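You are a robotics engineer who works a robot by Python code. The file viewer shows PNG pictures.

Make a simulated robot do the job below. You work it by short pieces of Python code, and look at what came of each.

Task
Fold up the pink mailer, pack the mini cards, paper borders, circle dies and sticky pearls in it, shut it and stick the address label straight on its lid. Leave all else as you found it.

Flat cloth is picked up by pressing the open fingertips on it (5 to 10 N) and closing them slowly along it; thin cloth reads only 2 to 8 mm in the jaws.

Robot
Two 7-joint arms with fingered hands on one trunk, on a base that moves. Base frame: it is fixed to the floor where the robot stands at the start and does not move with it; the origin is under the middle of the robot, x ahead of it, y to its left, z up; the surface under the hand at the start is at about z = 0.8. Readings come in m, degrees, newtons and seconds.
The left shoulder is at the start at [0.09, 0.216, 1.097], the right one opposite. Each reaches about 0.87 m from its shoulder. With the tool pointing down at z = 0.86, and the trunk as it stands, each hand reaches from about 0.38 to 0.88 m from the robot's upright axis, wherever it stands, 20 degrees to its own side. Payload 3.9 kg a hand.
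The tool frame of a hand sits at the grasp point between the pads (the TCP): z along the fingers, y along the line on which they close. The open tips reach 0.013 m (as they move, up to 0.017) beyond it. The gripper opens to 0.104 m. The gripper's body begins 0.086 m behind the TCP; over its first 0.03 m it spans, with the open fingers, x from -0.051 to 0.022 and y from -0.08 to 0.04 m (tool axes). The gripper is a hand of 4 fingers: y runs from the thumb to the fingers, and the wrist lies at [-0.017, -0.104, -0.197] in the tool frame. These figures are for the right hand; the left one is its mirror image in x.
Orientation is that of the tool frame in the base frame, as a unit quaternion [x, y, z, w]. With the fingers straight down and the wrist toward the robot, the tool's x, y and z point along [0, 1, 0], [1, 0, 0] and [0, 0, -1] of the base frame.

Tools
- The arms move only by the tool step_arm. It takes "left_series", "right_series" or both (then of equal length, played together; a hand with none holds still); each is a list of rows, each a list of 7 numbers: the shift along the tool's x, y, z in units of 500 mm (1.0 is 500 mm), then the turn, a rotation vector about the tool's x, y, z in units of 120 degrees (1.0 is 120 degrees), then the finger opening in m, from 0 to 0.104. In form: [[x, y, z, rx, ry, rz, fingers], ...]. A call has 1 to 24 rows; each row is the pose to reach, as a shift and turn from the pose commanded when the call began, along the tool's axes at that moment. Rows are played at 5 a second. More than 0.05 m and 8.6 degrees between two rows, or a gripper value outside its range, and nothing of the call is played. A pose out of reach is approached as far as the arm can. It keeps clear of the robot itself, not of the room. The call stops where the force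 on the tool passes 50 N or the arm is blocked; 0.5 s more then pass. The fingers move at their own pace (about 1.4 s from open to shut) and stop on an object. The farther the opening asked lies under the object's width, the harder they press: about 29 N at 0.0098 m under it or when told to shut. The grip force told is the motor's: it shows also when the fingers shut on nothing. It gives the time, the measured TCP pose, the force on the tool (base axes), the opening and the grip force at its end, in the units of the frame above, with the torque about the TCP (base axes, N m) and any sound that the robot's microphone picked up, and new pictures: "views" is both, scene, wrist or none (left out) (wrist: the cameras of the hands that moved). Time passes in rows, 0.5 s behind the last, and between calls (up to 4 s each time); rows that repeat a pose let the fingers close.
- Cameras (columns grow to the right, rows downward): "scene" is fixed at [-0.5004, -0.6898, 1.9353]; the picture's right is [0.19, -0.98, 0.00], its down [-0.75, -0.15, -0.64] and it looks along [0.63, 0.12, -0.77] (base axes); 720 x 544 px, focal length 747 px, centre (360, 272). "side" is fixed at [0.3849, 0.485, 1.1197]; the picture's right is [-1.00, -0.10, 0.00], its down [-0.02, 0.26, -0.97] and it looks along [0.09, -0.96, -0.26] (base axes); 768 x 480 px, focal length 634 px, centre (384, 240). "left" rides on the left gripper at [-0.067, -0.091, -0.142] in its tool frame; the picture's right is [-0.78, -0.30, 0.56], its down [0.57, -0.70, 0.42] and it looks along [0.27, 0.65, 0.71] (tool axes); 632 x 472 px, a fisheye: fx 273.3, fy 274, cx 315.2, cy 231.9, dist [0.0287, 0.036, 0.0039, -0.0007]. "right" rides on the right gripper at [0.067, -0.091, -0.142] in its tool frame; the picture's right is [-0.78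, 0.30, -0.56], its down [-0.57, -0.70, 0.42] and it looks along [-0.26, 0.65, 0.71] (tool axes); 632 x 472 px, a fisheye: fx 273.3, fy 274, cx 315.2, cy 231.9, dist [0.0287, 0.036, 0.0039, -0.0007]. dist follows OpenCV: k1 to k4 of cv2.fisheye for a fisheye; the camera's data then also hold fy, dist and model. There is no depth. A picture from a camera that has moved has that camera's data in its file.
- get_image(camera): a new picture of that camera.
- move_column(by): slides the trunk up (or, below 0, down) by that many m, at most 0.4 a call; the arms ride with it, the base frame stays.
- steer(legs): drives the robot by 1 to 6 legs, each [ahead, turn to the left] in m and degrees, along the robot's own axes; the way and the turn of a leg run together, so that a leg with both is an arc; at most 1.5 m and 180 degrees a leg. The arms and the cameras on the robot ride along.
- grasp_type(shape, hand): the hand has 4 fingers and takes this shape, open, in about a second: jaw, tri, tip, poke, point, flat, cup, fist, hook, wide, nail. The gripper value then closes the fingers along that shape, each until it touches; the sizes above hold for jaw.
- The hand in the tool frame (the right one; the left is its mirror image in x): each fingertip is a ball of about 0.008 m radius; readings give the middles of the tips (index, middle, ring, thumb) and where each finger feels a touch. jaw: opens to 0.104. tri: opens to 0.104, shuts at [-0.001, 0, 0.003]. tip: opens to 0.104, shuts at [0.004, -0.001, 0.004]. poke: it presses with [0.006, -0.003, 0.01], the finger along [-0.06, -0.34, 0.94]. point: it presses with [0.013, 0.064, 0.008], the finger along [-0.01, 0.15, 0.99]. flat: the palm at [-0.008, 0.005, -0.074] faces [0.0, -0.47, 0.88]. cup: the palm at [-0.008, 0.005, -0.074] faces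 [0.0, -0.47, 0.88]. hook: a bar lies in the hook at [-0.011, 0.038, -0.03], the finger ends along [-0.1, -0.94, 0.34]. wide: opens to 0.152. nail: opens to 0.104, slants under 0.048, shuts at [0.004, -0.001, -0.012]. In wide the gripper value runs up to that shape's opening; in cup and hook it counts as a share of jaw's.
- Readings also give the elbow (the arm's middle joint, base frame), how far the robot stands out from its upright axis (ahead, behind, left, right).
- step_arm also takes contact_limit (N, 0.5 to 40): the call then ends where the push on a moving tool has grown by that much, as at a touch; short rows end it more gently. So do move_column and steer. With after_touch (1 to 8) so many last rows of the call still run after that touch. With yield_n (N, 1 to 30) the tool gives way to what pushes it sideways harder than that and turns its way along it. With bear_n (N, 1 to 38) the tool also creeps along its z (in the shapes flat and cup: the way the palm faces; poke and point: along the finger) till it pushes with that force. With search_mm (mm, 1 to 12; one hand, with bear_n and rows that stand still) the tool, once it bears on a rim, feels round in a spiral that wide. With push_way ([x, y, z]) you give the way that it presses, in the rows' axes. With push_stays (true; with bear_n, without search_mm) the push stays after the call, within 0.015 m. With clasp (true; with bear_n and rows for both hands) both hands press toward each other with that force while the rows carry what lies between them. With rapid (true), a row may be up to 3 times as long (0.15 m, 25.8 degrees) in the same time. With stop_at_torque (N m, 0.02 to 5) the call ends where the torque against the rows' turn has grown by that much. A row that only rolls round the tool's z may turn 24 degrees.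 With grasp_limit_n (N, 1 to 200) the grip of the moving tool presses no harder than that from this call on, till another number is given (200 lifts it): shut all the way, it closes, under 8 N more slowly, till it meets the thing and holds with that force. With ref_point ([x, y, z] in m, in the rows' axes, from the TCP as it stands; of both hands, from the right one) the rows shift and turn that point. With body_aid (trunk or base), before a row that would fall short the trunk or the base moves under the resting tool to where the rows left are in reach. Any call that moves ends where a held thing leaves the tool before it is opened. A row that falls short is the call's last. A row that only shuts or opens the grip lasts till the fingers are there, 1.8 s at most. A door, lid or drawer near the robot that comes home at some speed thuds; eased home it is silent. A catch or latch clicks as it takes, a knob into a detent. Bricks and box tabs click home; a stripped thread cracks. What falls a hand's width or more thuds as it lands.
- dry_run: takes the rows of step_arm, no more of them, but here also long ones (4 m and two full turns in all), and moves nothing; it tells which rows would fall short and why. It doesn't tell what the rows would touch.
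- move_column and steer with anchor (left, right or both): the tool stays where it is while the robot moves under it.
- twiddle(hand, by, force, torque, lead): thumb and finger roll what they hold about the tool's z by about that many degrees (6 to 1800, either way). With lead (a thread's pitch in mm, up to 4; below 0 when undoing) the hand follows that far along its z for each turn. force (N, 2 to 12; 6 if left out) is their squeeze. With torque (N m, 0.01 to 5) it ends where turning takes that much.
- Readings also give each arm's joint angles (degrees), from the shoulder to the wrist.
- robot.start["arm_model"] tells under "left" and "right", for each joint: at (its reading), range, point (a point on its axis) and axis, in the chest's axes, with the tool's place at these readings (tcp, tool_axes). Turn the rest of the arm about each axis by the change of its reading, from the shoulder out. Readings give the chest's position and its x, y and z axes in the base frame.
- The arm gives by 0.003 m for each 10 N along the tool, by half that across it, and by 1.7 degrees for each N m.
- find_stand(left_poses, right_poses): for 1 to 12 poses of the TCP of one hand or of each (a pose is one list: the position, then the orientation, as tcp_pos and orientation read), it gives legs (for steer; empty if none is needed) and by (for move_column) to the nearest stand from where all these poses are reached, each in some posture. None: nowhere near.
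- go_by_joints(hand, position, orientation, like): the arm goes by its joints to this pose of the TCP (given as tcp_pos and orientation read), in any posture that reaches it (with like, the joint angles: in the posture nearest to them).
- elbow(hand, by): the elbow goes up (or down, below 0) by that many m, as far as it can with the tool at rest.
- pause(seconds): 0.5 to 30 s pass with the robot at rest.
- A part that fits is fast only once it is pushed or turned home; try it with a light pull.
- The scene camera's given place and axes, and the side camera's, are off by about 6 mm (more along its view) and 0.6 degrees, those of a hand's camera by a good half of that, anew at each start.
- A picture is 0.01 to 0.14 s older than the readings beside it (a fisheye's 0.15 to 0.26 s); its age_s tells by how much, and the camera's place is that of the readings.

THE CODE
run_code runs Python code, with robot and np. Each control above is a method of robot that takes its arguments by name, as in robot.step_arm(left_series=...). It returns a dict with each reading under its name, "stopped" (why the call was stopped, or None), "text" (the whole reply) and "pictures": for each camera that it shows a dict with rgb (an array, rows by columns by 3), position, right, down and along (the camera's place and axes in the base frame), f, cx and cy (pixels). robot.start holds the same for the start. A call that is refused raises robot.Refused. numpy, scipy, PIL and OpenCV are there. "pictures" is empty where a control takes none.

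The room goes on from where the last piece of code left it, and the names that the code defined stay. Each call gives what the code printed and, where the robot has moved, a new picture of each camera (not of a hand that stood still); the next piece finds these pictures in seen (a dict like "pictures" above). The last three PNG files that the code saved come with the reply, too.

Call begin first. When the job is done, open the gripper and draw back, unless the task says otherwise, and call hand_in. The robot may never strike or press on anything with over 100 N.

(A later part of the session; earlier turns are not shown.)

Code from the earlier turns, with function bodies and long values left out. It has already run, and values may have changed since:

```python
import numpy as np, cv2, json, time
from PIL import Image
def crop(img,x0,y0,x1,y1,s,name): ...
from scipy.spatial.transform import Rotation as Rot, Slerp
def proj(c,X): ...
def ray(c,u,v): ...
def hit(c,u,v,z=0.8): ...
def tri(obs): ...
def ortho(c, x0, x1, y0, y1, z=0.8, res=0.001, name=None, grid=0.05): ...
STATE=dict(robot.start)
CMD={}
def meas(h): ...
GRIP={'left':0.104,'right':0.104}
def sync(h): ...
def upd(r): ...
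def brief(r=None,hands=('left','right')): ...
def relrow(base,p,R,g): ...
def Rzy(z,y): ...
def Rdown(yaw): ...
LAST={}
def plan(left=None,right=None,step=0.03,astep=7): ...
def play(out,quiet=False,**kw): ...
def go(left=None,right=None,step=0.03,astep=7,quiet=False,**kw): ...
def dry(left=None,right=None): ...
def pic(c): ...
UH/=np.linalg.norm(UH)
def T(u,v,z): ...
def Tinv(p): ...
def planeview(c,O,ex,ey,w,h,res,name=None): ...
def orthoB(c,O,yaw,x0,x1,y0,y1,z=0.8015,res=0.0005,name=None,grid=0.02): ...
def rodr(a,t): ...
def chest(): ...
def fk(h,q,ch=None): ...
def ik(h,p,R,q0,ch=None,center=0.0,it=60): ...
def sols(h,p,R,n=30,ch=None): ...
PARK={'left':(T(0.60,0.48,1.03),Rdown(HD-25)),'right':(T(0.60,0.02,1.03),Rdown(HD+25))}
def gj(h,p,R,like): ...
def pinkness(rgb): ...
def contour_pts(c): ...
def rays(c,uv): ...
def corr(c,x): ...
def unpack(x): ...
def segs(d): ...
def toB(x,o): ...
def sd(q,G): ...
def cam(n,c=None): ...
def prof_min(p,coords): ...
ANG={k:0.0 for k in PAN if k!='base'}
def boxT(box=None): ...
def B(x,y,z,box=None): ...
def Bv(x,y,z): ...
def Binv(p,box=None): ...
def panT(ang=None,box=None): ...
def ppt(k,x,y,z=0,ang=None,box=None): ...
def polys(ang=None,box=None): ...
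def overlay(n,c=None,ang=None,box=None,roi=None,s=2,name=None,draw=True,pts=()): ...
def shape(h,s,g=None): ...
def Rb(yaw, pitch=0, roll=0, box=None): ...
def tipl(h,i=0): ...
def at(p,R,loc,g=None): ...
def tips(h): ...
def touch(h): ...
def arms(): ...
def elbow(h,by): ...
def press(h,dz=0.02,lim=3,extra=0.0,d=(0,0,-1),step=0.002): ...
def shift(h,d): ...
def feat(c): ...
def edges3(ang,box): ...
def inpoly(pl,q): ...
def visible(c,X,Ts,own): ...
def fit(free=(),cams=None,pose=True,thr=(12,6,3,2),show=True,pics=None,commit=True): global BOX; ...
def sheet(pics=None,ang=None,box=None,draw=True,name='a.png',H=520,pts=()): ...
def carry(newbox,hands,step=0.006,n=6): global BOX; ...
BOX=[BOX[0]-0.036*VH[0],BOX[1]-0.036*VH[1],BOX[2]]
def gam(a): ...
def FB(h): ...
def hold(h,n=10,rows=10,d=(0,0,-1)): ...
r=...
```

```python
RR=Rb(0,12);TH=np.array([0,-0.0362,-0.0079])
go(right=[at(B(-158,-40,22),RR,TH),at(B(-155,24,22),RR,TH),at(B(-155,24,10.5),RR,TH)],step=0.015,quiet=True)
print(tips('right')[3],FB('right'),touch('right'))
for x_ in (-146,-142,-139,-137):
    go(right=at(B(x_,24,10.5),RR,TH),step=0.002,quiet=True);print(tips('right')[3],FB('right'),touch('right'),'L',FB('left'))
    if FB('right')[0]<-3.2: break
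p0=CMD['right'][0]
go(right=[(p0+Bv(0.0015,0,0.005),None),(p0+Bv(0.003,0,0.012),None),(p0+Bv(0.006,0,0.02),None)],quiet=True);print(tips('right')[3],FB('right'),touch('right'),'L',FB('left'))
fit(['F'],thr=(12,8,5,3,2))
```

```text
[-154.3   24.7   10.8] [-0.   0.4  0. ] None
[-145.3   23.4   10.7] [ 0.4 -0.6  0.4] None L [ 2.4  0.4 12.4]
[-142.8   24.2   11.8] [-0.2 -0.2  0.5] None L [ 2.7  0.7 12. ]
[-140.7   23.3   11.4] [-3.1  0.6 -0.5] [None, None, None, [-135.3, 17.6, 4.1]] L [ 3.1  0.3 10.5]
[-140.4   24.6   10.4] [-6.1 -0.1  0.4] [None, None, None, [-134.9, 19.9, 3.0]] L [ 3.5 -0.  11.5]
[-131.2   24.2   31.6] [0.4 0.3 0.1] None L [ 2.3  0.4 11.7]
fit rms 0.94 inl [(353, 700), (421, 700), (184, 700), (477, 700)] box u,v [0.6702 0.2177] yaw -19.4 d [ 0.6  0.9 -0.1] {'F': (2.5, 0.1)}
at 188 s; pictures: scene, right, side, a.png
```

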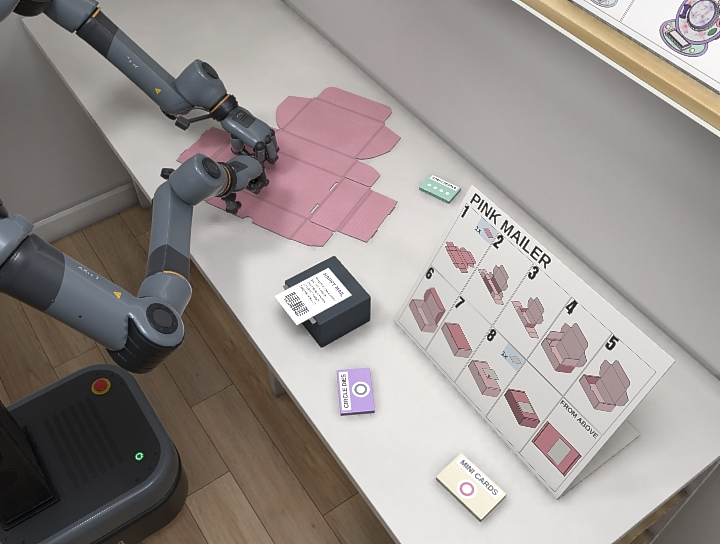

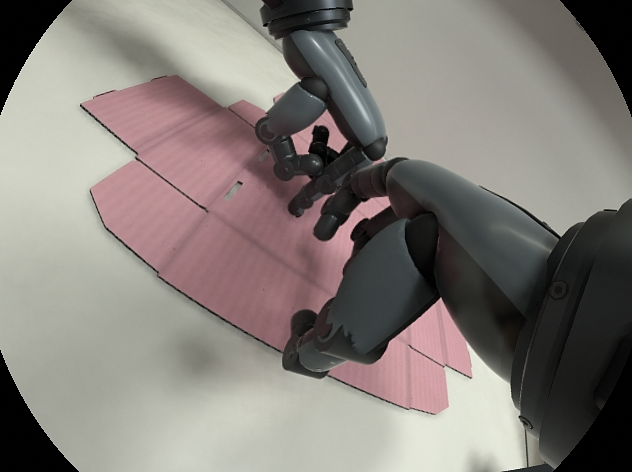

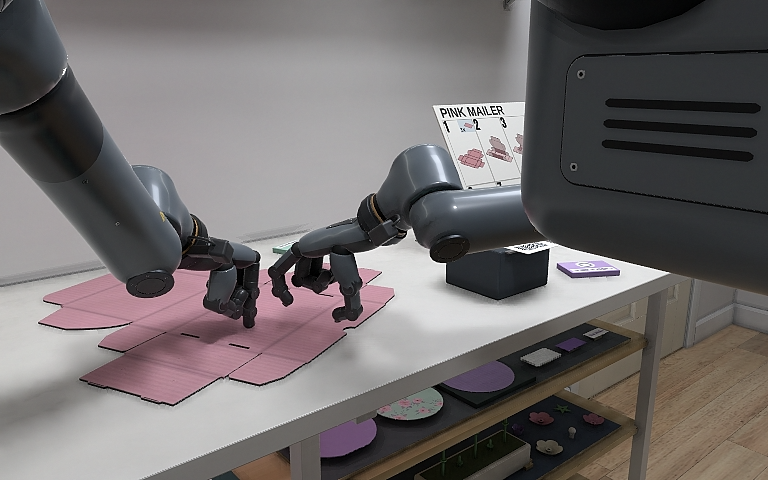

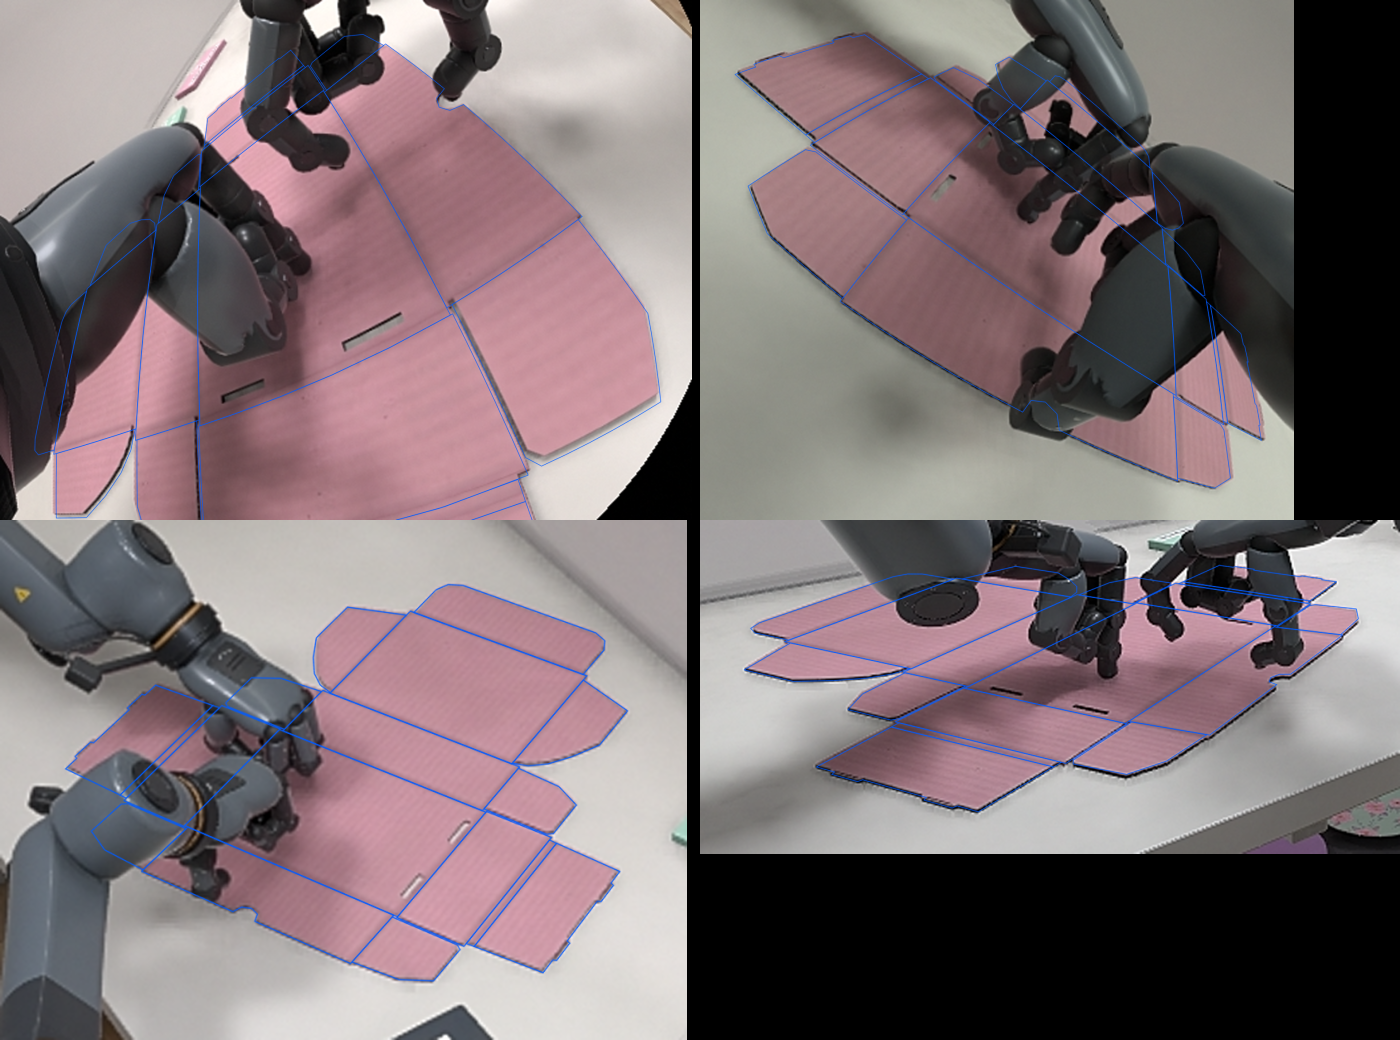

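```python
RR=Rb(0,14)
go(right=[at(B(-155,24,30),RR,TH),at(B(-152,24,13),RR,TH)],step=0.015,quiet=True)
def bear(h,wps,n,d=(0,0,-1),step=0.002,pre=0,post=0,**kw):
    out=plan(**{h:wps},step=step); out[h]=[(CMD[h][0],CMD[h][1],GRIP[h])]*pre+out[h]+[out[h][-1]]*post
    pw=[float(x) for x in CMD[h][1].inv().apply(np.array(d,float))]
    return play(out,quiet=True,bear_n=n,push_way=pw,**kw)
def rep(h,i=3): print(h,'tip',tips(h)[i],'F',FB(h),'touch',touch(h),'open',STATE[h+'_opening'],LAST['r']['stopped'] or '')
bear('right',shift('right',Bv(0.004,0,0)),4,pre=6);rep('right')
for d in (0.005,0.003,0.002,0.002):
    bear('right',shift('right',Bv(d,0,0)),4,step=0.001,post=1);rep('right')
    if FB('right')[0]<-5.5: break
crop(gam(pic('left')['rgb']),400,90,540,230,5,'a.png')
```

```text
right tip [-150.1   26.2    9.2] F [-0.9 -0.8  5.3] touch [None, None, None, [-146.0, 30.9, 0.3]] open 0.0549 
right tip [-146.2   25.6   10.4] F [-0.9 -0.3  3.3] touch [None, None, None, [-139.6, 30.5, 0.9]] open 0.0554 
right tip [-142.    24.5    9.4] F [-3.1 -0.8  4.9] touch [None, None, None, [-136.4, 27.2, 1.3]] open 0.0555 
right tip [-141.6   24.7   11.5] F [-6.6 -0.3  5.1] touch [None, None, None, [-137.4, 25.3, 3.1]] open 0.0556
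at 195 s; pictures: scene, right, side, a.png
```

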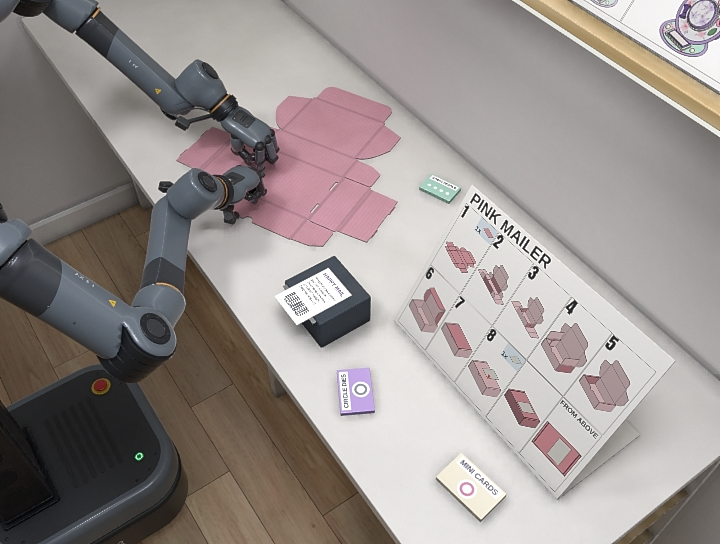

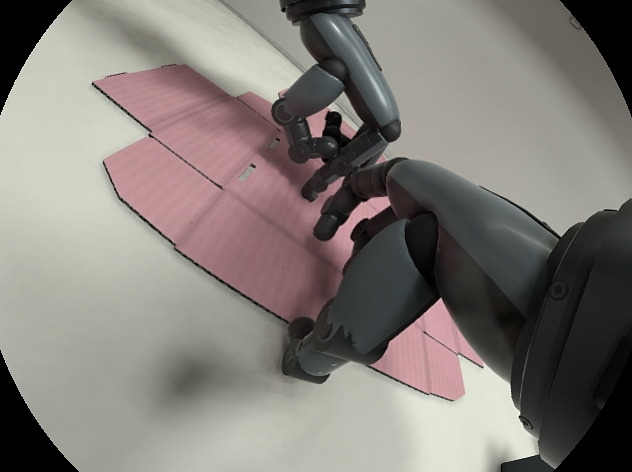

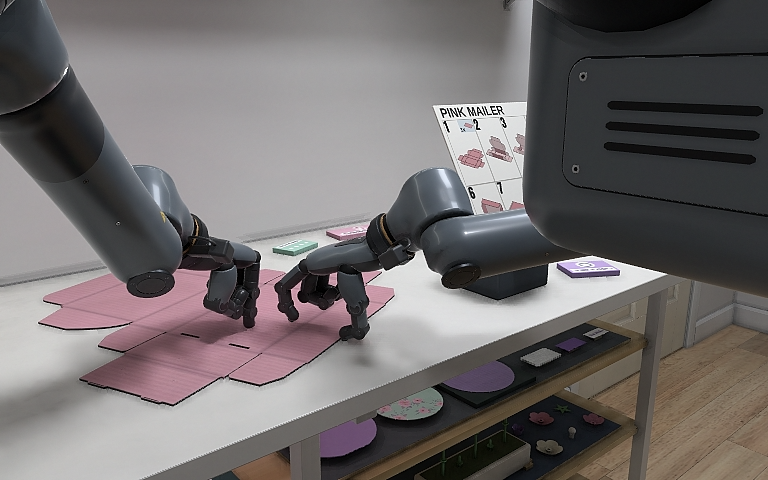

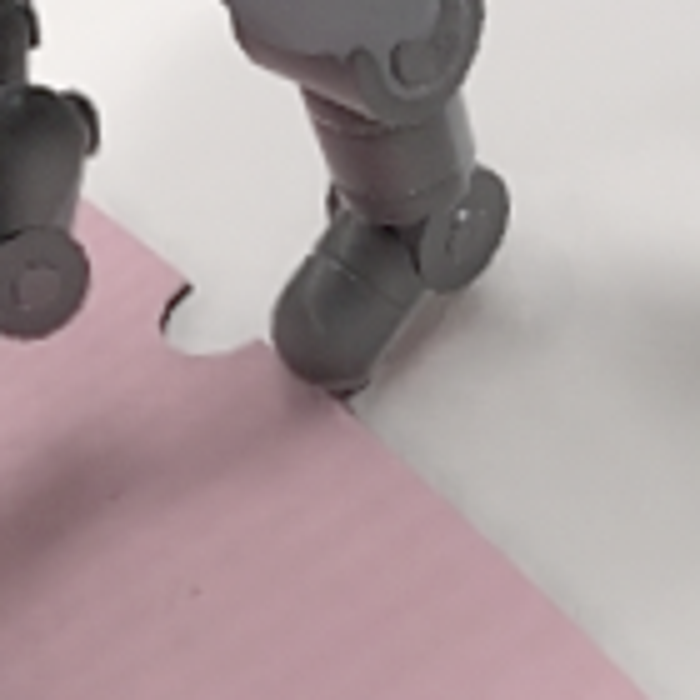

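```python
def cmdtip(h,loc): return Binv(CMD[h][0]+CMD[h][1].apply(loc))
c0=cmdtip('right',TH);print(c0)
def arcF(th,r=65): t=np.radians(th); return np.array([-72-r*np.cos(t),0,1+r*np.sin(t)])
for th in (4,8,12):
    q=arcF(th,62)+[c0[0]+134,c0[1],8.5]
    go(right=at(B(*q),RR,TH),step=0.002,quiet=True);rep('right')
    if touch('right') is None: break
crop(gam(pic('left')['rgb']),400,90,540,230,5,'a.png')
```

```text
[-140.979    24.4683   11.1579]
right tip [-141.5   24.5   11.9] F [-4.7  1.   0.3] touch [None, None, None, [-137.1, 22.7, 3.9]] open 0.0554 
right tip [-142.6   24.3   12.3] F [-7.7 -0.5 -0.4] touch [None, None, None, [-136.9, 19.7, 5.4]] open 0.0551 
right tip [-140.9   23.6   18.3] F [-6.5  0.1 -1.8] touch [None, None, None, [-134.8, 19.2, 9.0]] open 0.0549
at 198 s; pictures: scene, right, side, a.png
```

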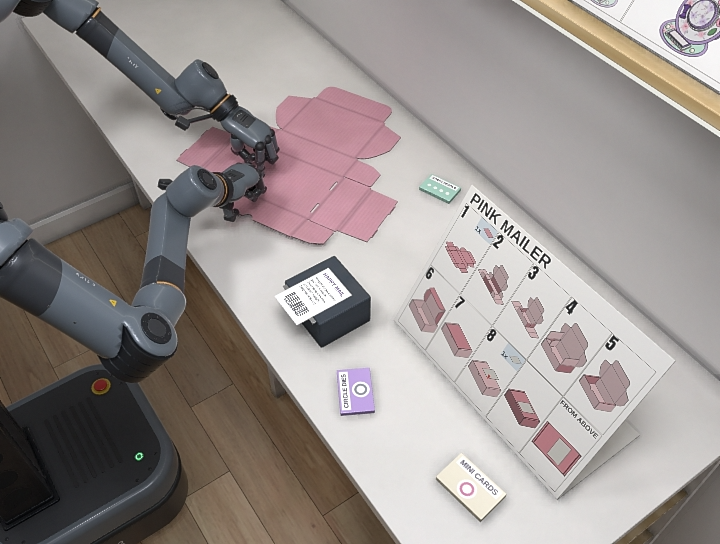

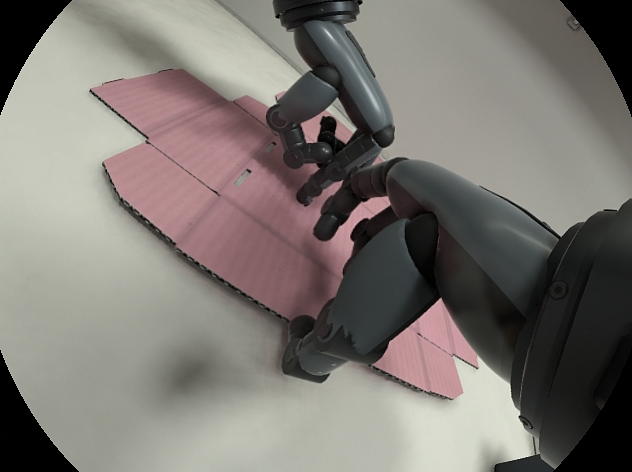

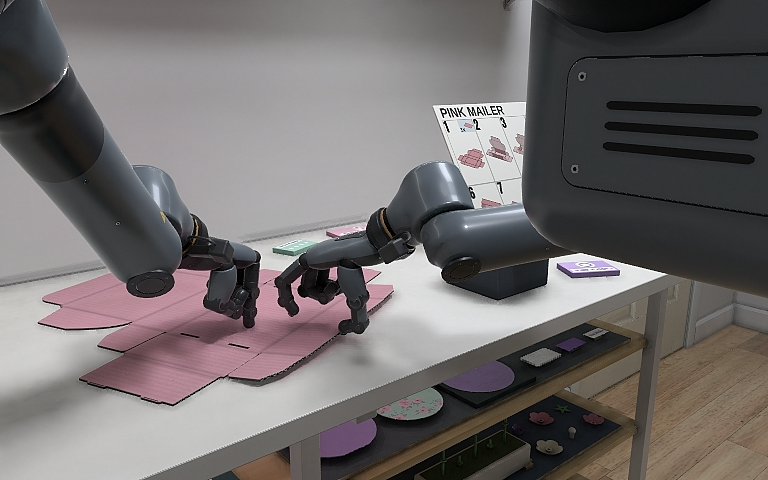

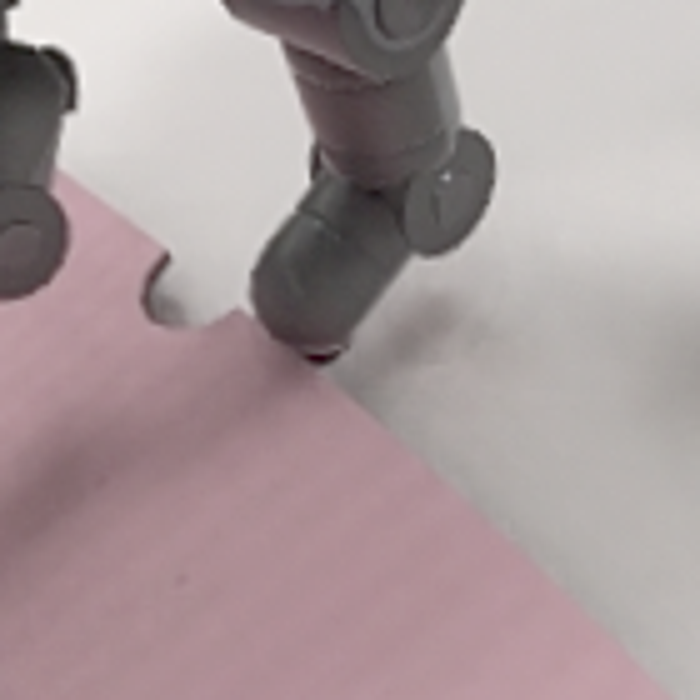

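```python
wps=[at(B(*(arcF(th,62)+[c0[0]+134,c0[1],8.5])),RR,TH) for th in (16,20,25,30,35)]
go(right=wps,step=0.004,quiet=True);rep('right')
ANG['F']=30 if touch('right') else 10
fit(['F','eFL','eFR'],thr=(16,10,5,3,2))
```

```text
right tip [-126.9   24.9   43.5] F [-0.5  0.2  0.1] touch None open 0.0549 
fit rms 0.91 inl [(436, 700), (394, 700), (185, 700), (397, 700)] box u,v [0.6718 0.2188] yaw -18.9 d [ 2.  -0.3  0.5] {'F': (3.2, 0.1), 'eFL': (4.3, 0.2), 'eFR': (1.6, 0.2)}
at 200 s; pictures: scene, right, side, a.png
```

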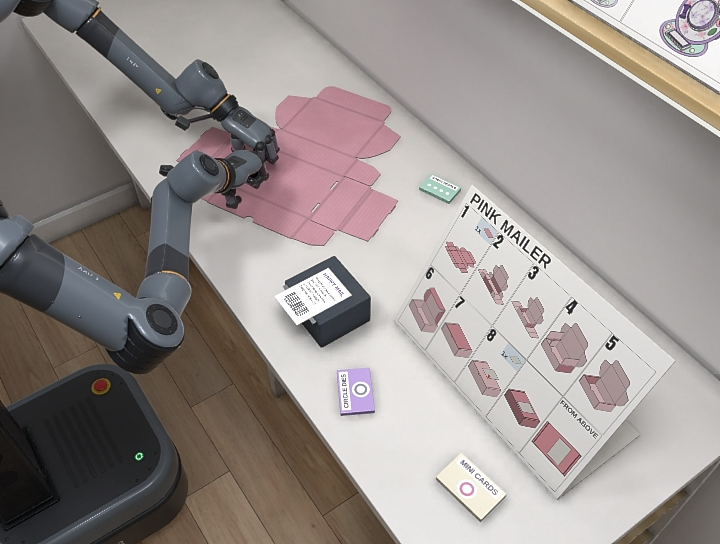

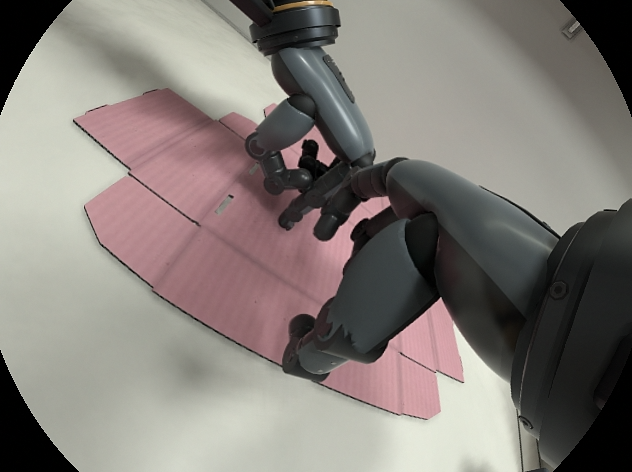

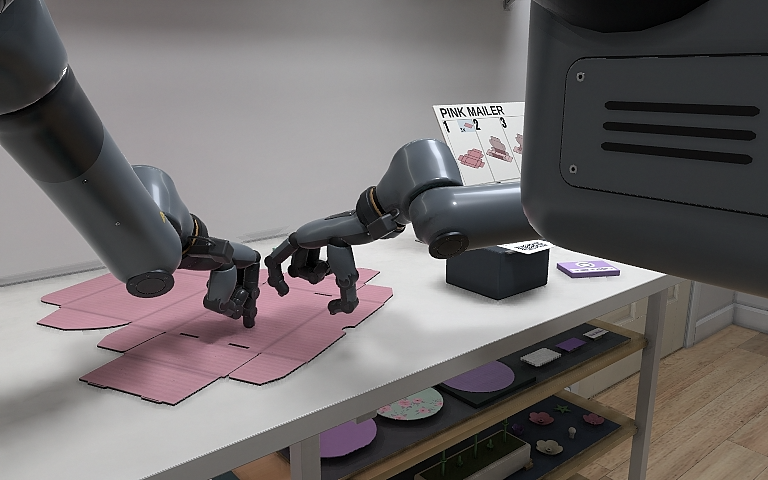

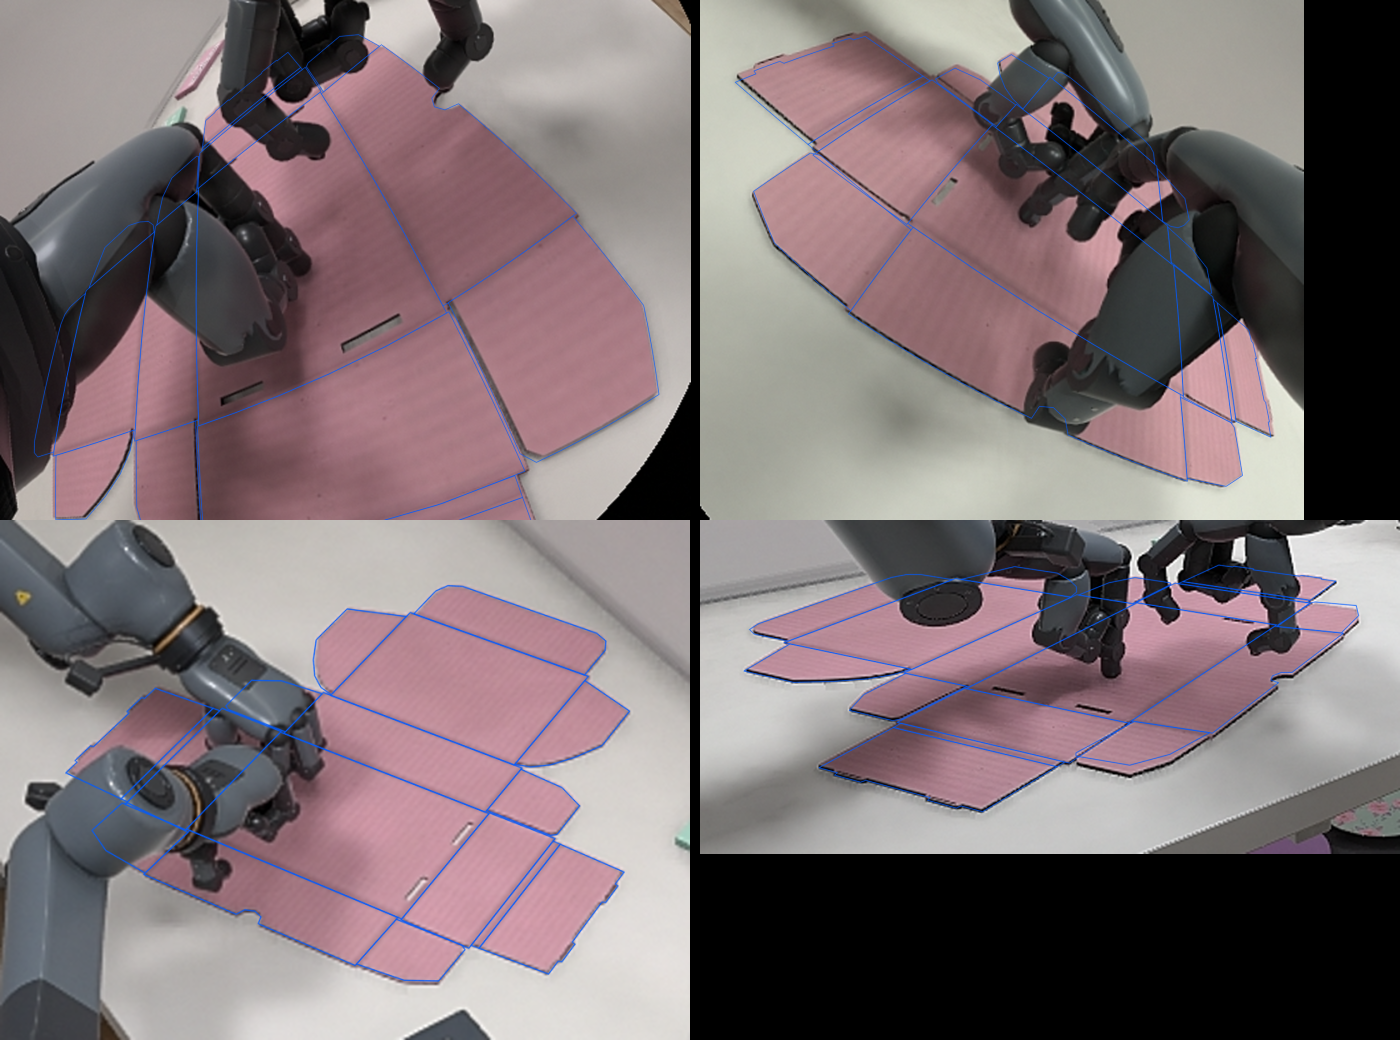

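```python
ANG.update({k:0.0 for k in ANG})
go(left=shift('left',[0,0,0.08]),right=shift('right',[0,0,0.05]),quiet=True)
go(left=PARK['left'],right=PARK['right'],quiet=True)
shape('left','flat');shape('right','flat')
fit(show=False,thr=(8,4,2))
def orthoT(n,u0,u1,v0,v1,z=0.8,res=0.001,c=None,grid=0.05):
    return orthoB(cam(n,c),(0,0),np.degrees(np.arctan2(UH[1],UH[0])),u0,u1,v0,v1,z=z,res=res,grid=grid)
a=orthoT('left',0.33,0.7,-0.3,0.7);b_=orthoT('right',0.33,0.7,-0.3,0.7);c_=orthoT('scene',0.33,0.7,-0.3,0.7)
Image.fromarray(np.vstack([a,b_,c_])).save('a.png')
```

```text
left flat [[-0.0161, 0.0929, -0.0219], [0.0109, 0.1, -0.0142], [0.0382, 0.0935, -0.0187], [-0.0456, 0.0536, -0.0449]] 0.0
right flat [[0.016, 0.0943, -0.0227], [-0.0114, 0.1029, -0.0152], [-0.0384, 0.089, -0.0163], [0.0468, 0.0529, -0.0449]] 0.0959
fit rms 0.68 inl [(414, 700), (426, 700), (157, 700), (452, 700)] box u,v [0.6733 0.2192] yaw -19.0 d [ 1.4 -0.8 -0.1] {}
at 206 s; pictures: scene, right, left, side, a.png
```

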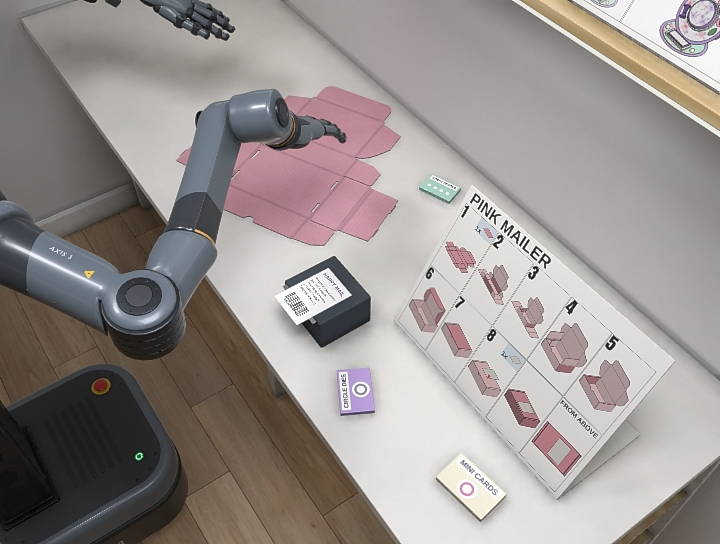

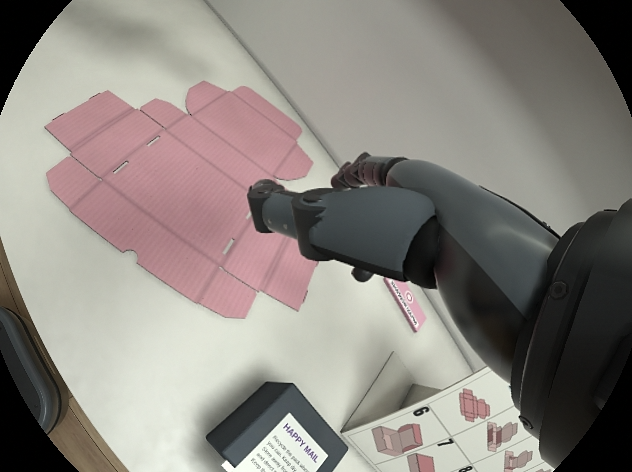

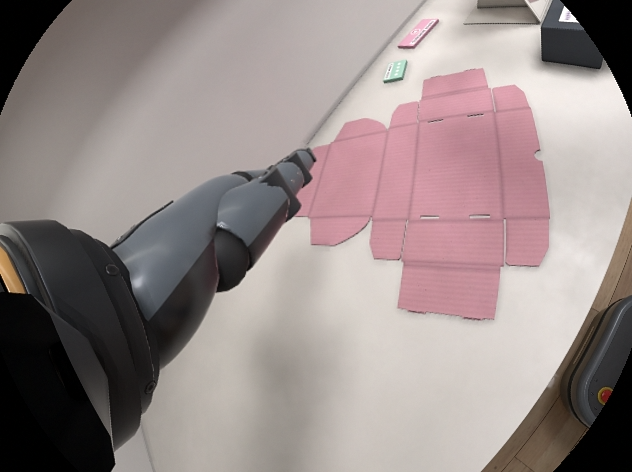

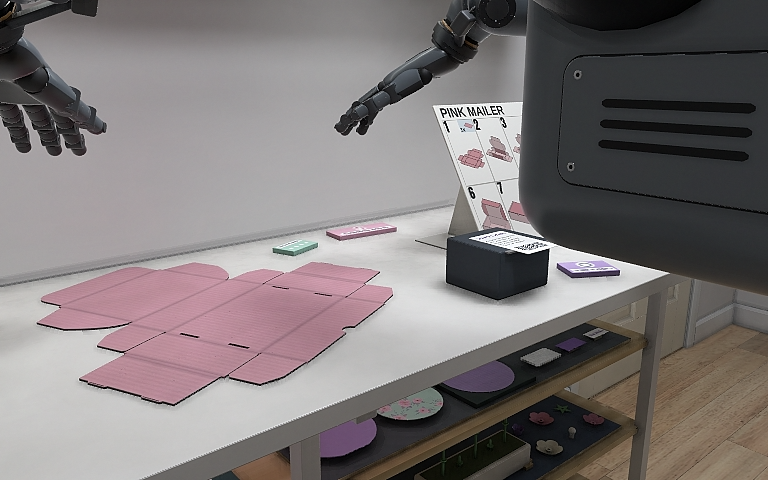

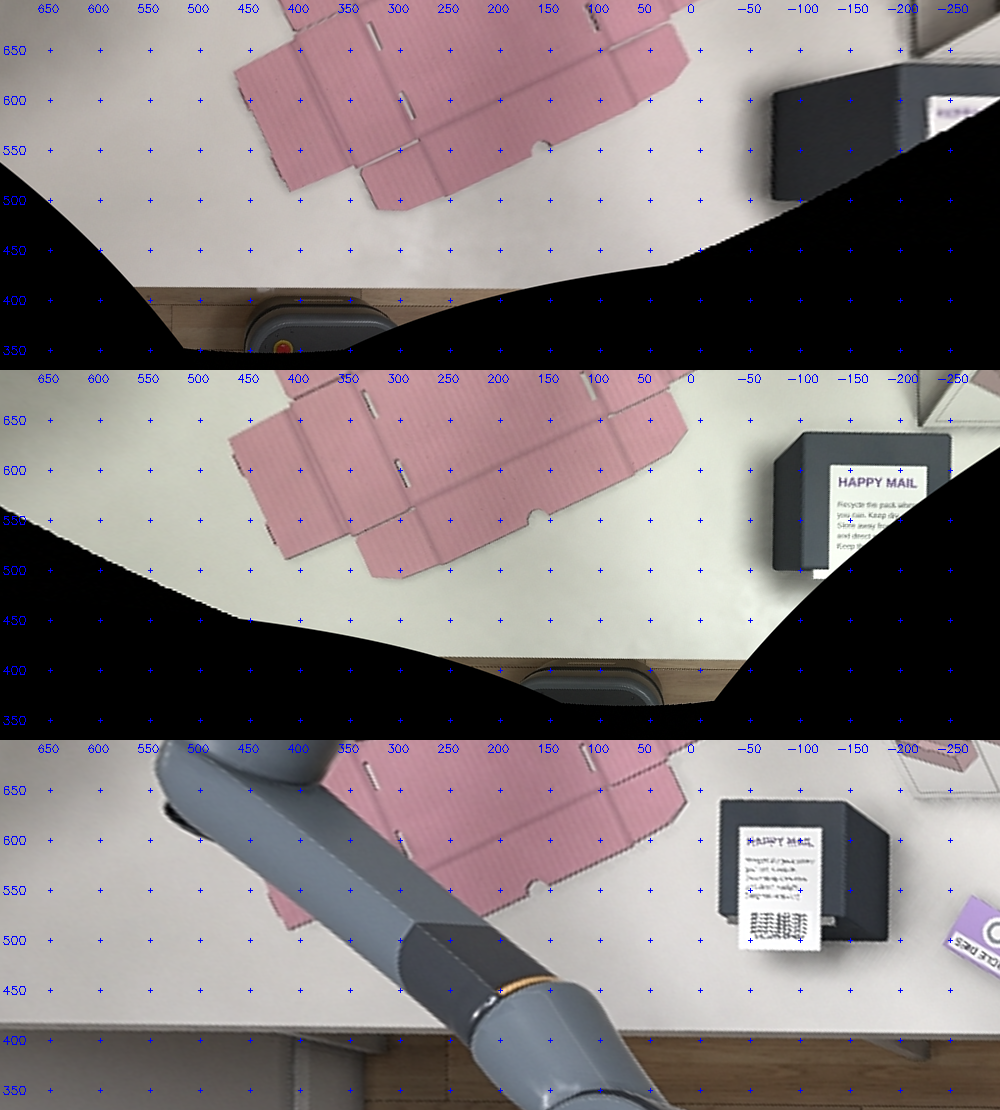

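```python
RL,RR=Rb(-45,0),Rb(30,0)
FL={'left':np.array([0.011,0.101,-0.015]),'right':np.array([-0.011,0.101,-0.015])}
wl=[at(B(105,80,120),RL,FL['left']),at(B(105,80,16),RL,FL['left'])];wr=[at(B(105,-80,120),RR,FL['right']),at(B(105,-80,16),RR,FL['right'])]
print(dry(left=wl,right=wr)['text'][:100])
go(left=wl,right=wr,quiet=True);print(STATE['right_fingertips'],STATE['left_fingertips'])
def carry(newbox,hands,step=0.006,n=6,pre=0,**kw):
    global BOX
    W={h:[] for h in hands};M0=boxT()
    for t in np.linspace(0,1,n+1)[1:]:
        M=boxT(list(np.array(BOX)*(1-t)+np.array(newbox)*t))@np.linalg.inv(M0)
        for h in hands: W[h].append((M[:3,:3]@CMD[h][0]+M[:3,3],Rot.from_matrix(M[:3,:3])*CMD[h][1]))
    out=plan(**W,step=step,astep=2)
    for h in hands: out[h]=[(CMD[h][0],CMD[h][1],GRIP[h])]*pre+out[h]
    assert len(out[hands[0]])<=24 or 'bear_n' not in kw
    r=play(out,**kw);BOX=list(newbox);return r
def boxuv(u,v,yaw): p=T(u,v,0); return [p[0],p[1],yaw]
carry(boxuv(0.625,0.25,-27),['left','right'],pre=10,bear_n=7,push_way=[0,0,1])
print(touch('left'),touch('right'))
sheet({n:pic(n) for n in ('scene','side')})
```

```text
every row is in reach
left fingertips at the last pose, as now bent (base frame): [[0.732, -0.276, 0
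[[0.0168, 0.0954, -0.0241], [-0.0113, 0.1056, -0.0188], [-0.0389, 0.0965, -0.0243], [0.0412, 0.0564, -0.0458]] [[-0.016, 0.092, -0.0198], [0.0114, 0.1057, -0.0188], [0.0389, 0.097, -0.0241], [-0.0413, 0.0557, -0.0469]]
left p [ 0.7071 -0.1872  0.7875] F [-0.1, 2.7, 2.9] T [-0.33, -0.24, 0.05] open 0.0 gf 0.1
right p [ 0.6086 -0.4333  0.786 ] F [0.7, 0.0, 1.4] T [0.02, -0.22, -0.05] open 0.0 gf 0.2
[None, [136.2, 45.2, 2.5], None, None] [None, [159.3, -106.3, 3.3], None, None]
at 211 s; pictures: scene, right, left, side, a.png
```

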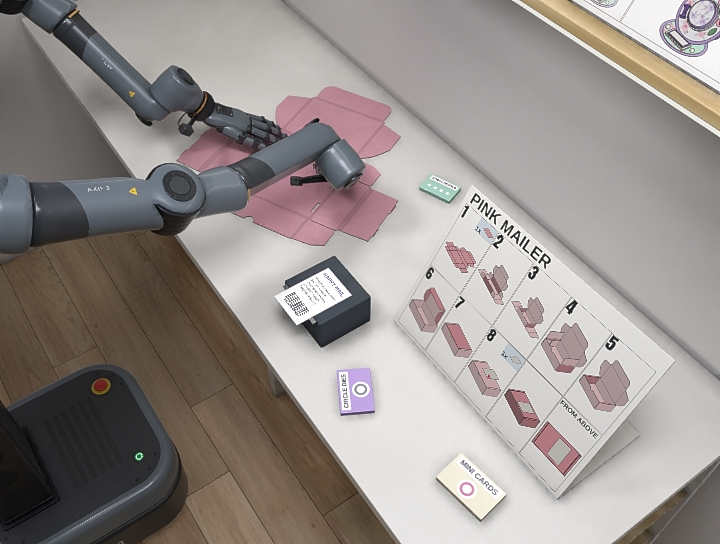

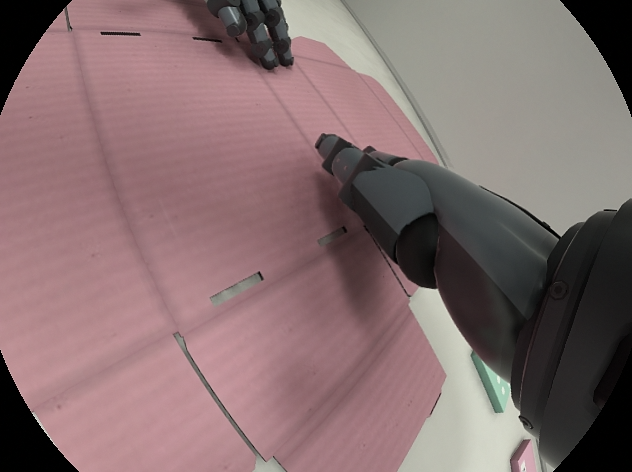

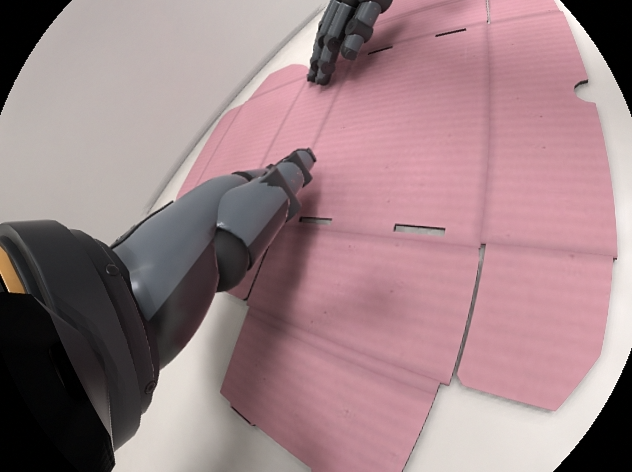

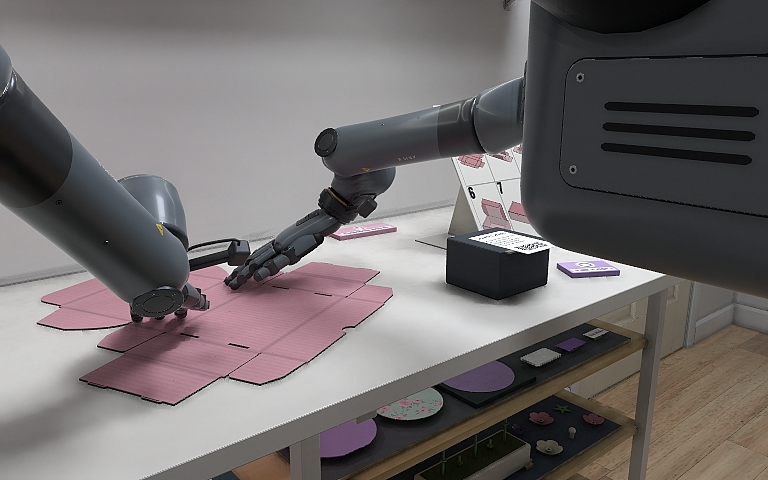

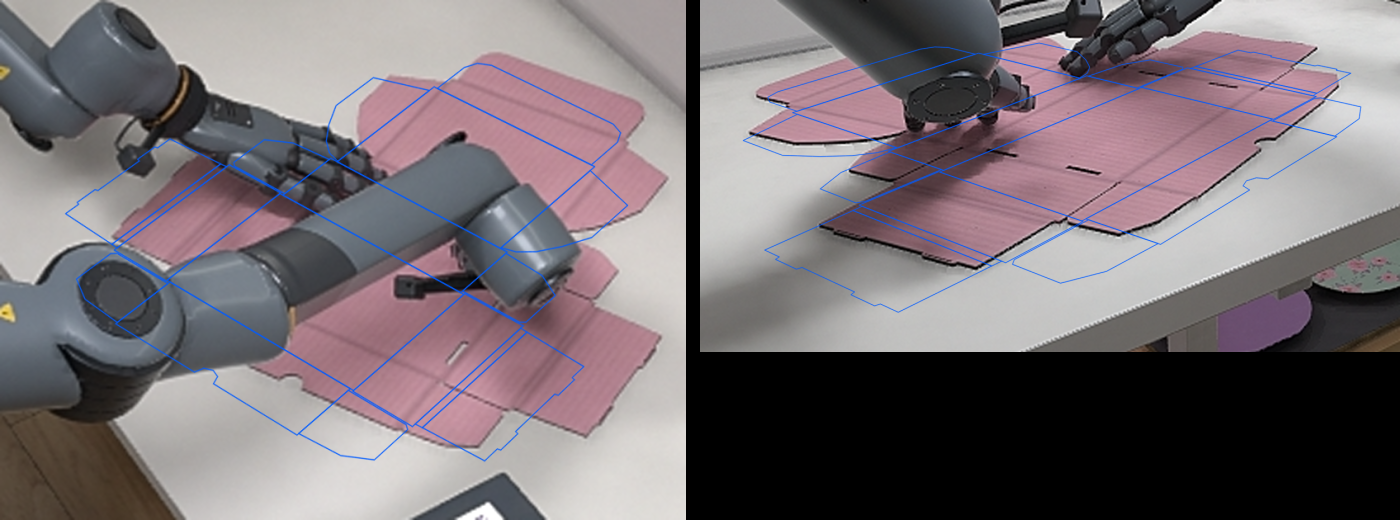

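```python
BOX=boxuv(0.6733,0.2192,-19.0)
print(LAST['r']['text'])
```

```text
clock: 211.2
left_tcp_pos: [0.7071, -0.1872, 0.7875]
left_orientation: [0.974, 0.226, 0.003, 0.003]
left_contact_force: [-0.1, 2.7, 2.9]
left_wrist_torque: [-0.33, -0.24, 0.05]
left_opening: 0.0
left_grip_force: 0.1
left_shape: flat
left_fingertips: [[-0.0172, 0.0964, -0.0241], [0.0115, 0.1064, -0.021], [0.0389, 0.097, -0.0241], [-0.0413, 0.0557, -0.0469]]
left_touch: [-, [0.0103, 0.1077, -0.0142], -, -]
left_joint angles: [74.7, 51.2, -111.6, 91.2, 27.6, -26.5, 86.6]
left_elbow: [0.6722, 0.1981, 1.1846]
right_tcp_pos: [0.6086, -0.4333, 0.786]
right_orientation: [0.637, 0.771, 0.004, 0.007]
right_contact_force: [0.7, 0.0, 1.4]
right_wrist_torque: [0.02, -0.22, -0.05]
right_opening: 0.0
right_grip_force: 0.2
right_shape: flat
right_fingertips: [[0.0168, 0.0954, -0.0241], [-0.0112, 0.1071, -0.0209], [-0.0389, 0.0965, -0.0243], [0.0414, 0.0568, -0.0473]]
right_touch: [-, [-0.0119, 0.1069, -0.0156], -, -]
right_joint angles: [62.9, 17.8, -47.8, 27.9, 88.0, -50.0, -52.3]
right_elbow: [0.2574, -0.2535, 1.1017]
right hand out of reach, approached as far as the arm can: row 4 (row 4: the arm is stretched; short by 0.0 m and 0.0 degrees)
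left joints allow a turn about the tool's z of: [90.0, -130.0]
right joints allow a turn about the tool's z of: [0.0, 0.0]
trunk travel left (down, up): [-0.658, 0.282]
robot x, y, heading: [0.1653, 0.1683, -44.7]
stands out: [0.833, 0.241, 0.455, 0.309]
chest position: [0.1699, 0.1662, 1.2045]
chest axes: [[0.7118, -0.7024, 0.0009], [0.7024, 0.7118, 0.0002], [-0.0007, 0.0005, 1.0]]
at 211 s; pictures: none, as the robot has not moved
```

```python
def notes(r=None):
    t=(r or LAST['r'])['text'].split('\n')
    return [l for l in t if any(k in l for k in ('out of reach','sound','heard','click','thud','blocked','stopped','short','left the','crack'))]
_play0=play
def play(out,quiet=False,**kw):
    r=_play0(out,quiet,**kw)
    n=[l for l in notes(r) if 'changed by as much as was asked' not in l]
    if n: print('NOTE',n)
    return r
go(left=shift('left',[0,0,0.015]),right=shift('right',[0,0,0.015]),quiet=True)
RL,RR=Rb(-40,0),Rb(10,0)
FL={'left':np.array([0.011,0.106,-0.019]),'right':np.array([-0.011,0.106,-0.019])}
go(left=[at(B(90,85,25),RL,FL['left']),at(B(90,85,13),RL,FL['left'])],right=[at(B(50,-85,25),RR,FL['right']),at(B(50,-85,13),RR,FL['right'])],quiet=True)
arms()
carry(boxuv(0.625,0.25,-27),['left','right'],pre=8,bear_n=7,push_way=[0,0,1])
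print(touch('left'),touch('right'))
sheet({n:pic(n) for n in ('scene','side')})
```

```text
left [73.7, 52.5, -109.9, 97.2, 26.6, -34.1, 90.9] elbow [0.338 0.617 1.184]
right [43.7, 41.3, -58.1, 82.1, 52.5, -43.1, 12.5] elbow [ 0.29  -0.131  1.062]
chest z 1.2066
left p [ 0.6895 -0.1329  0.7862] F [1.0, -3.4, 7.6] T [-0.68, -0.38, -0.11] open 0.0 gf 0.1
right p [ 0.5332 -0.3171  0.7865] F [0.5, -2.7, 9.1] T [-0.31, -0.87, -0.25] open 0.096 gf 0.0
[None, [90.9, 82.6, 2.1], None, None] [None, [52.4, -85.9, 2.8], None, None]
at 219 s; pictures: scene, right, left, side, a.png
```

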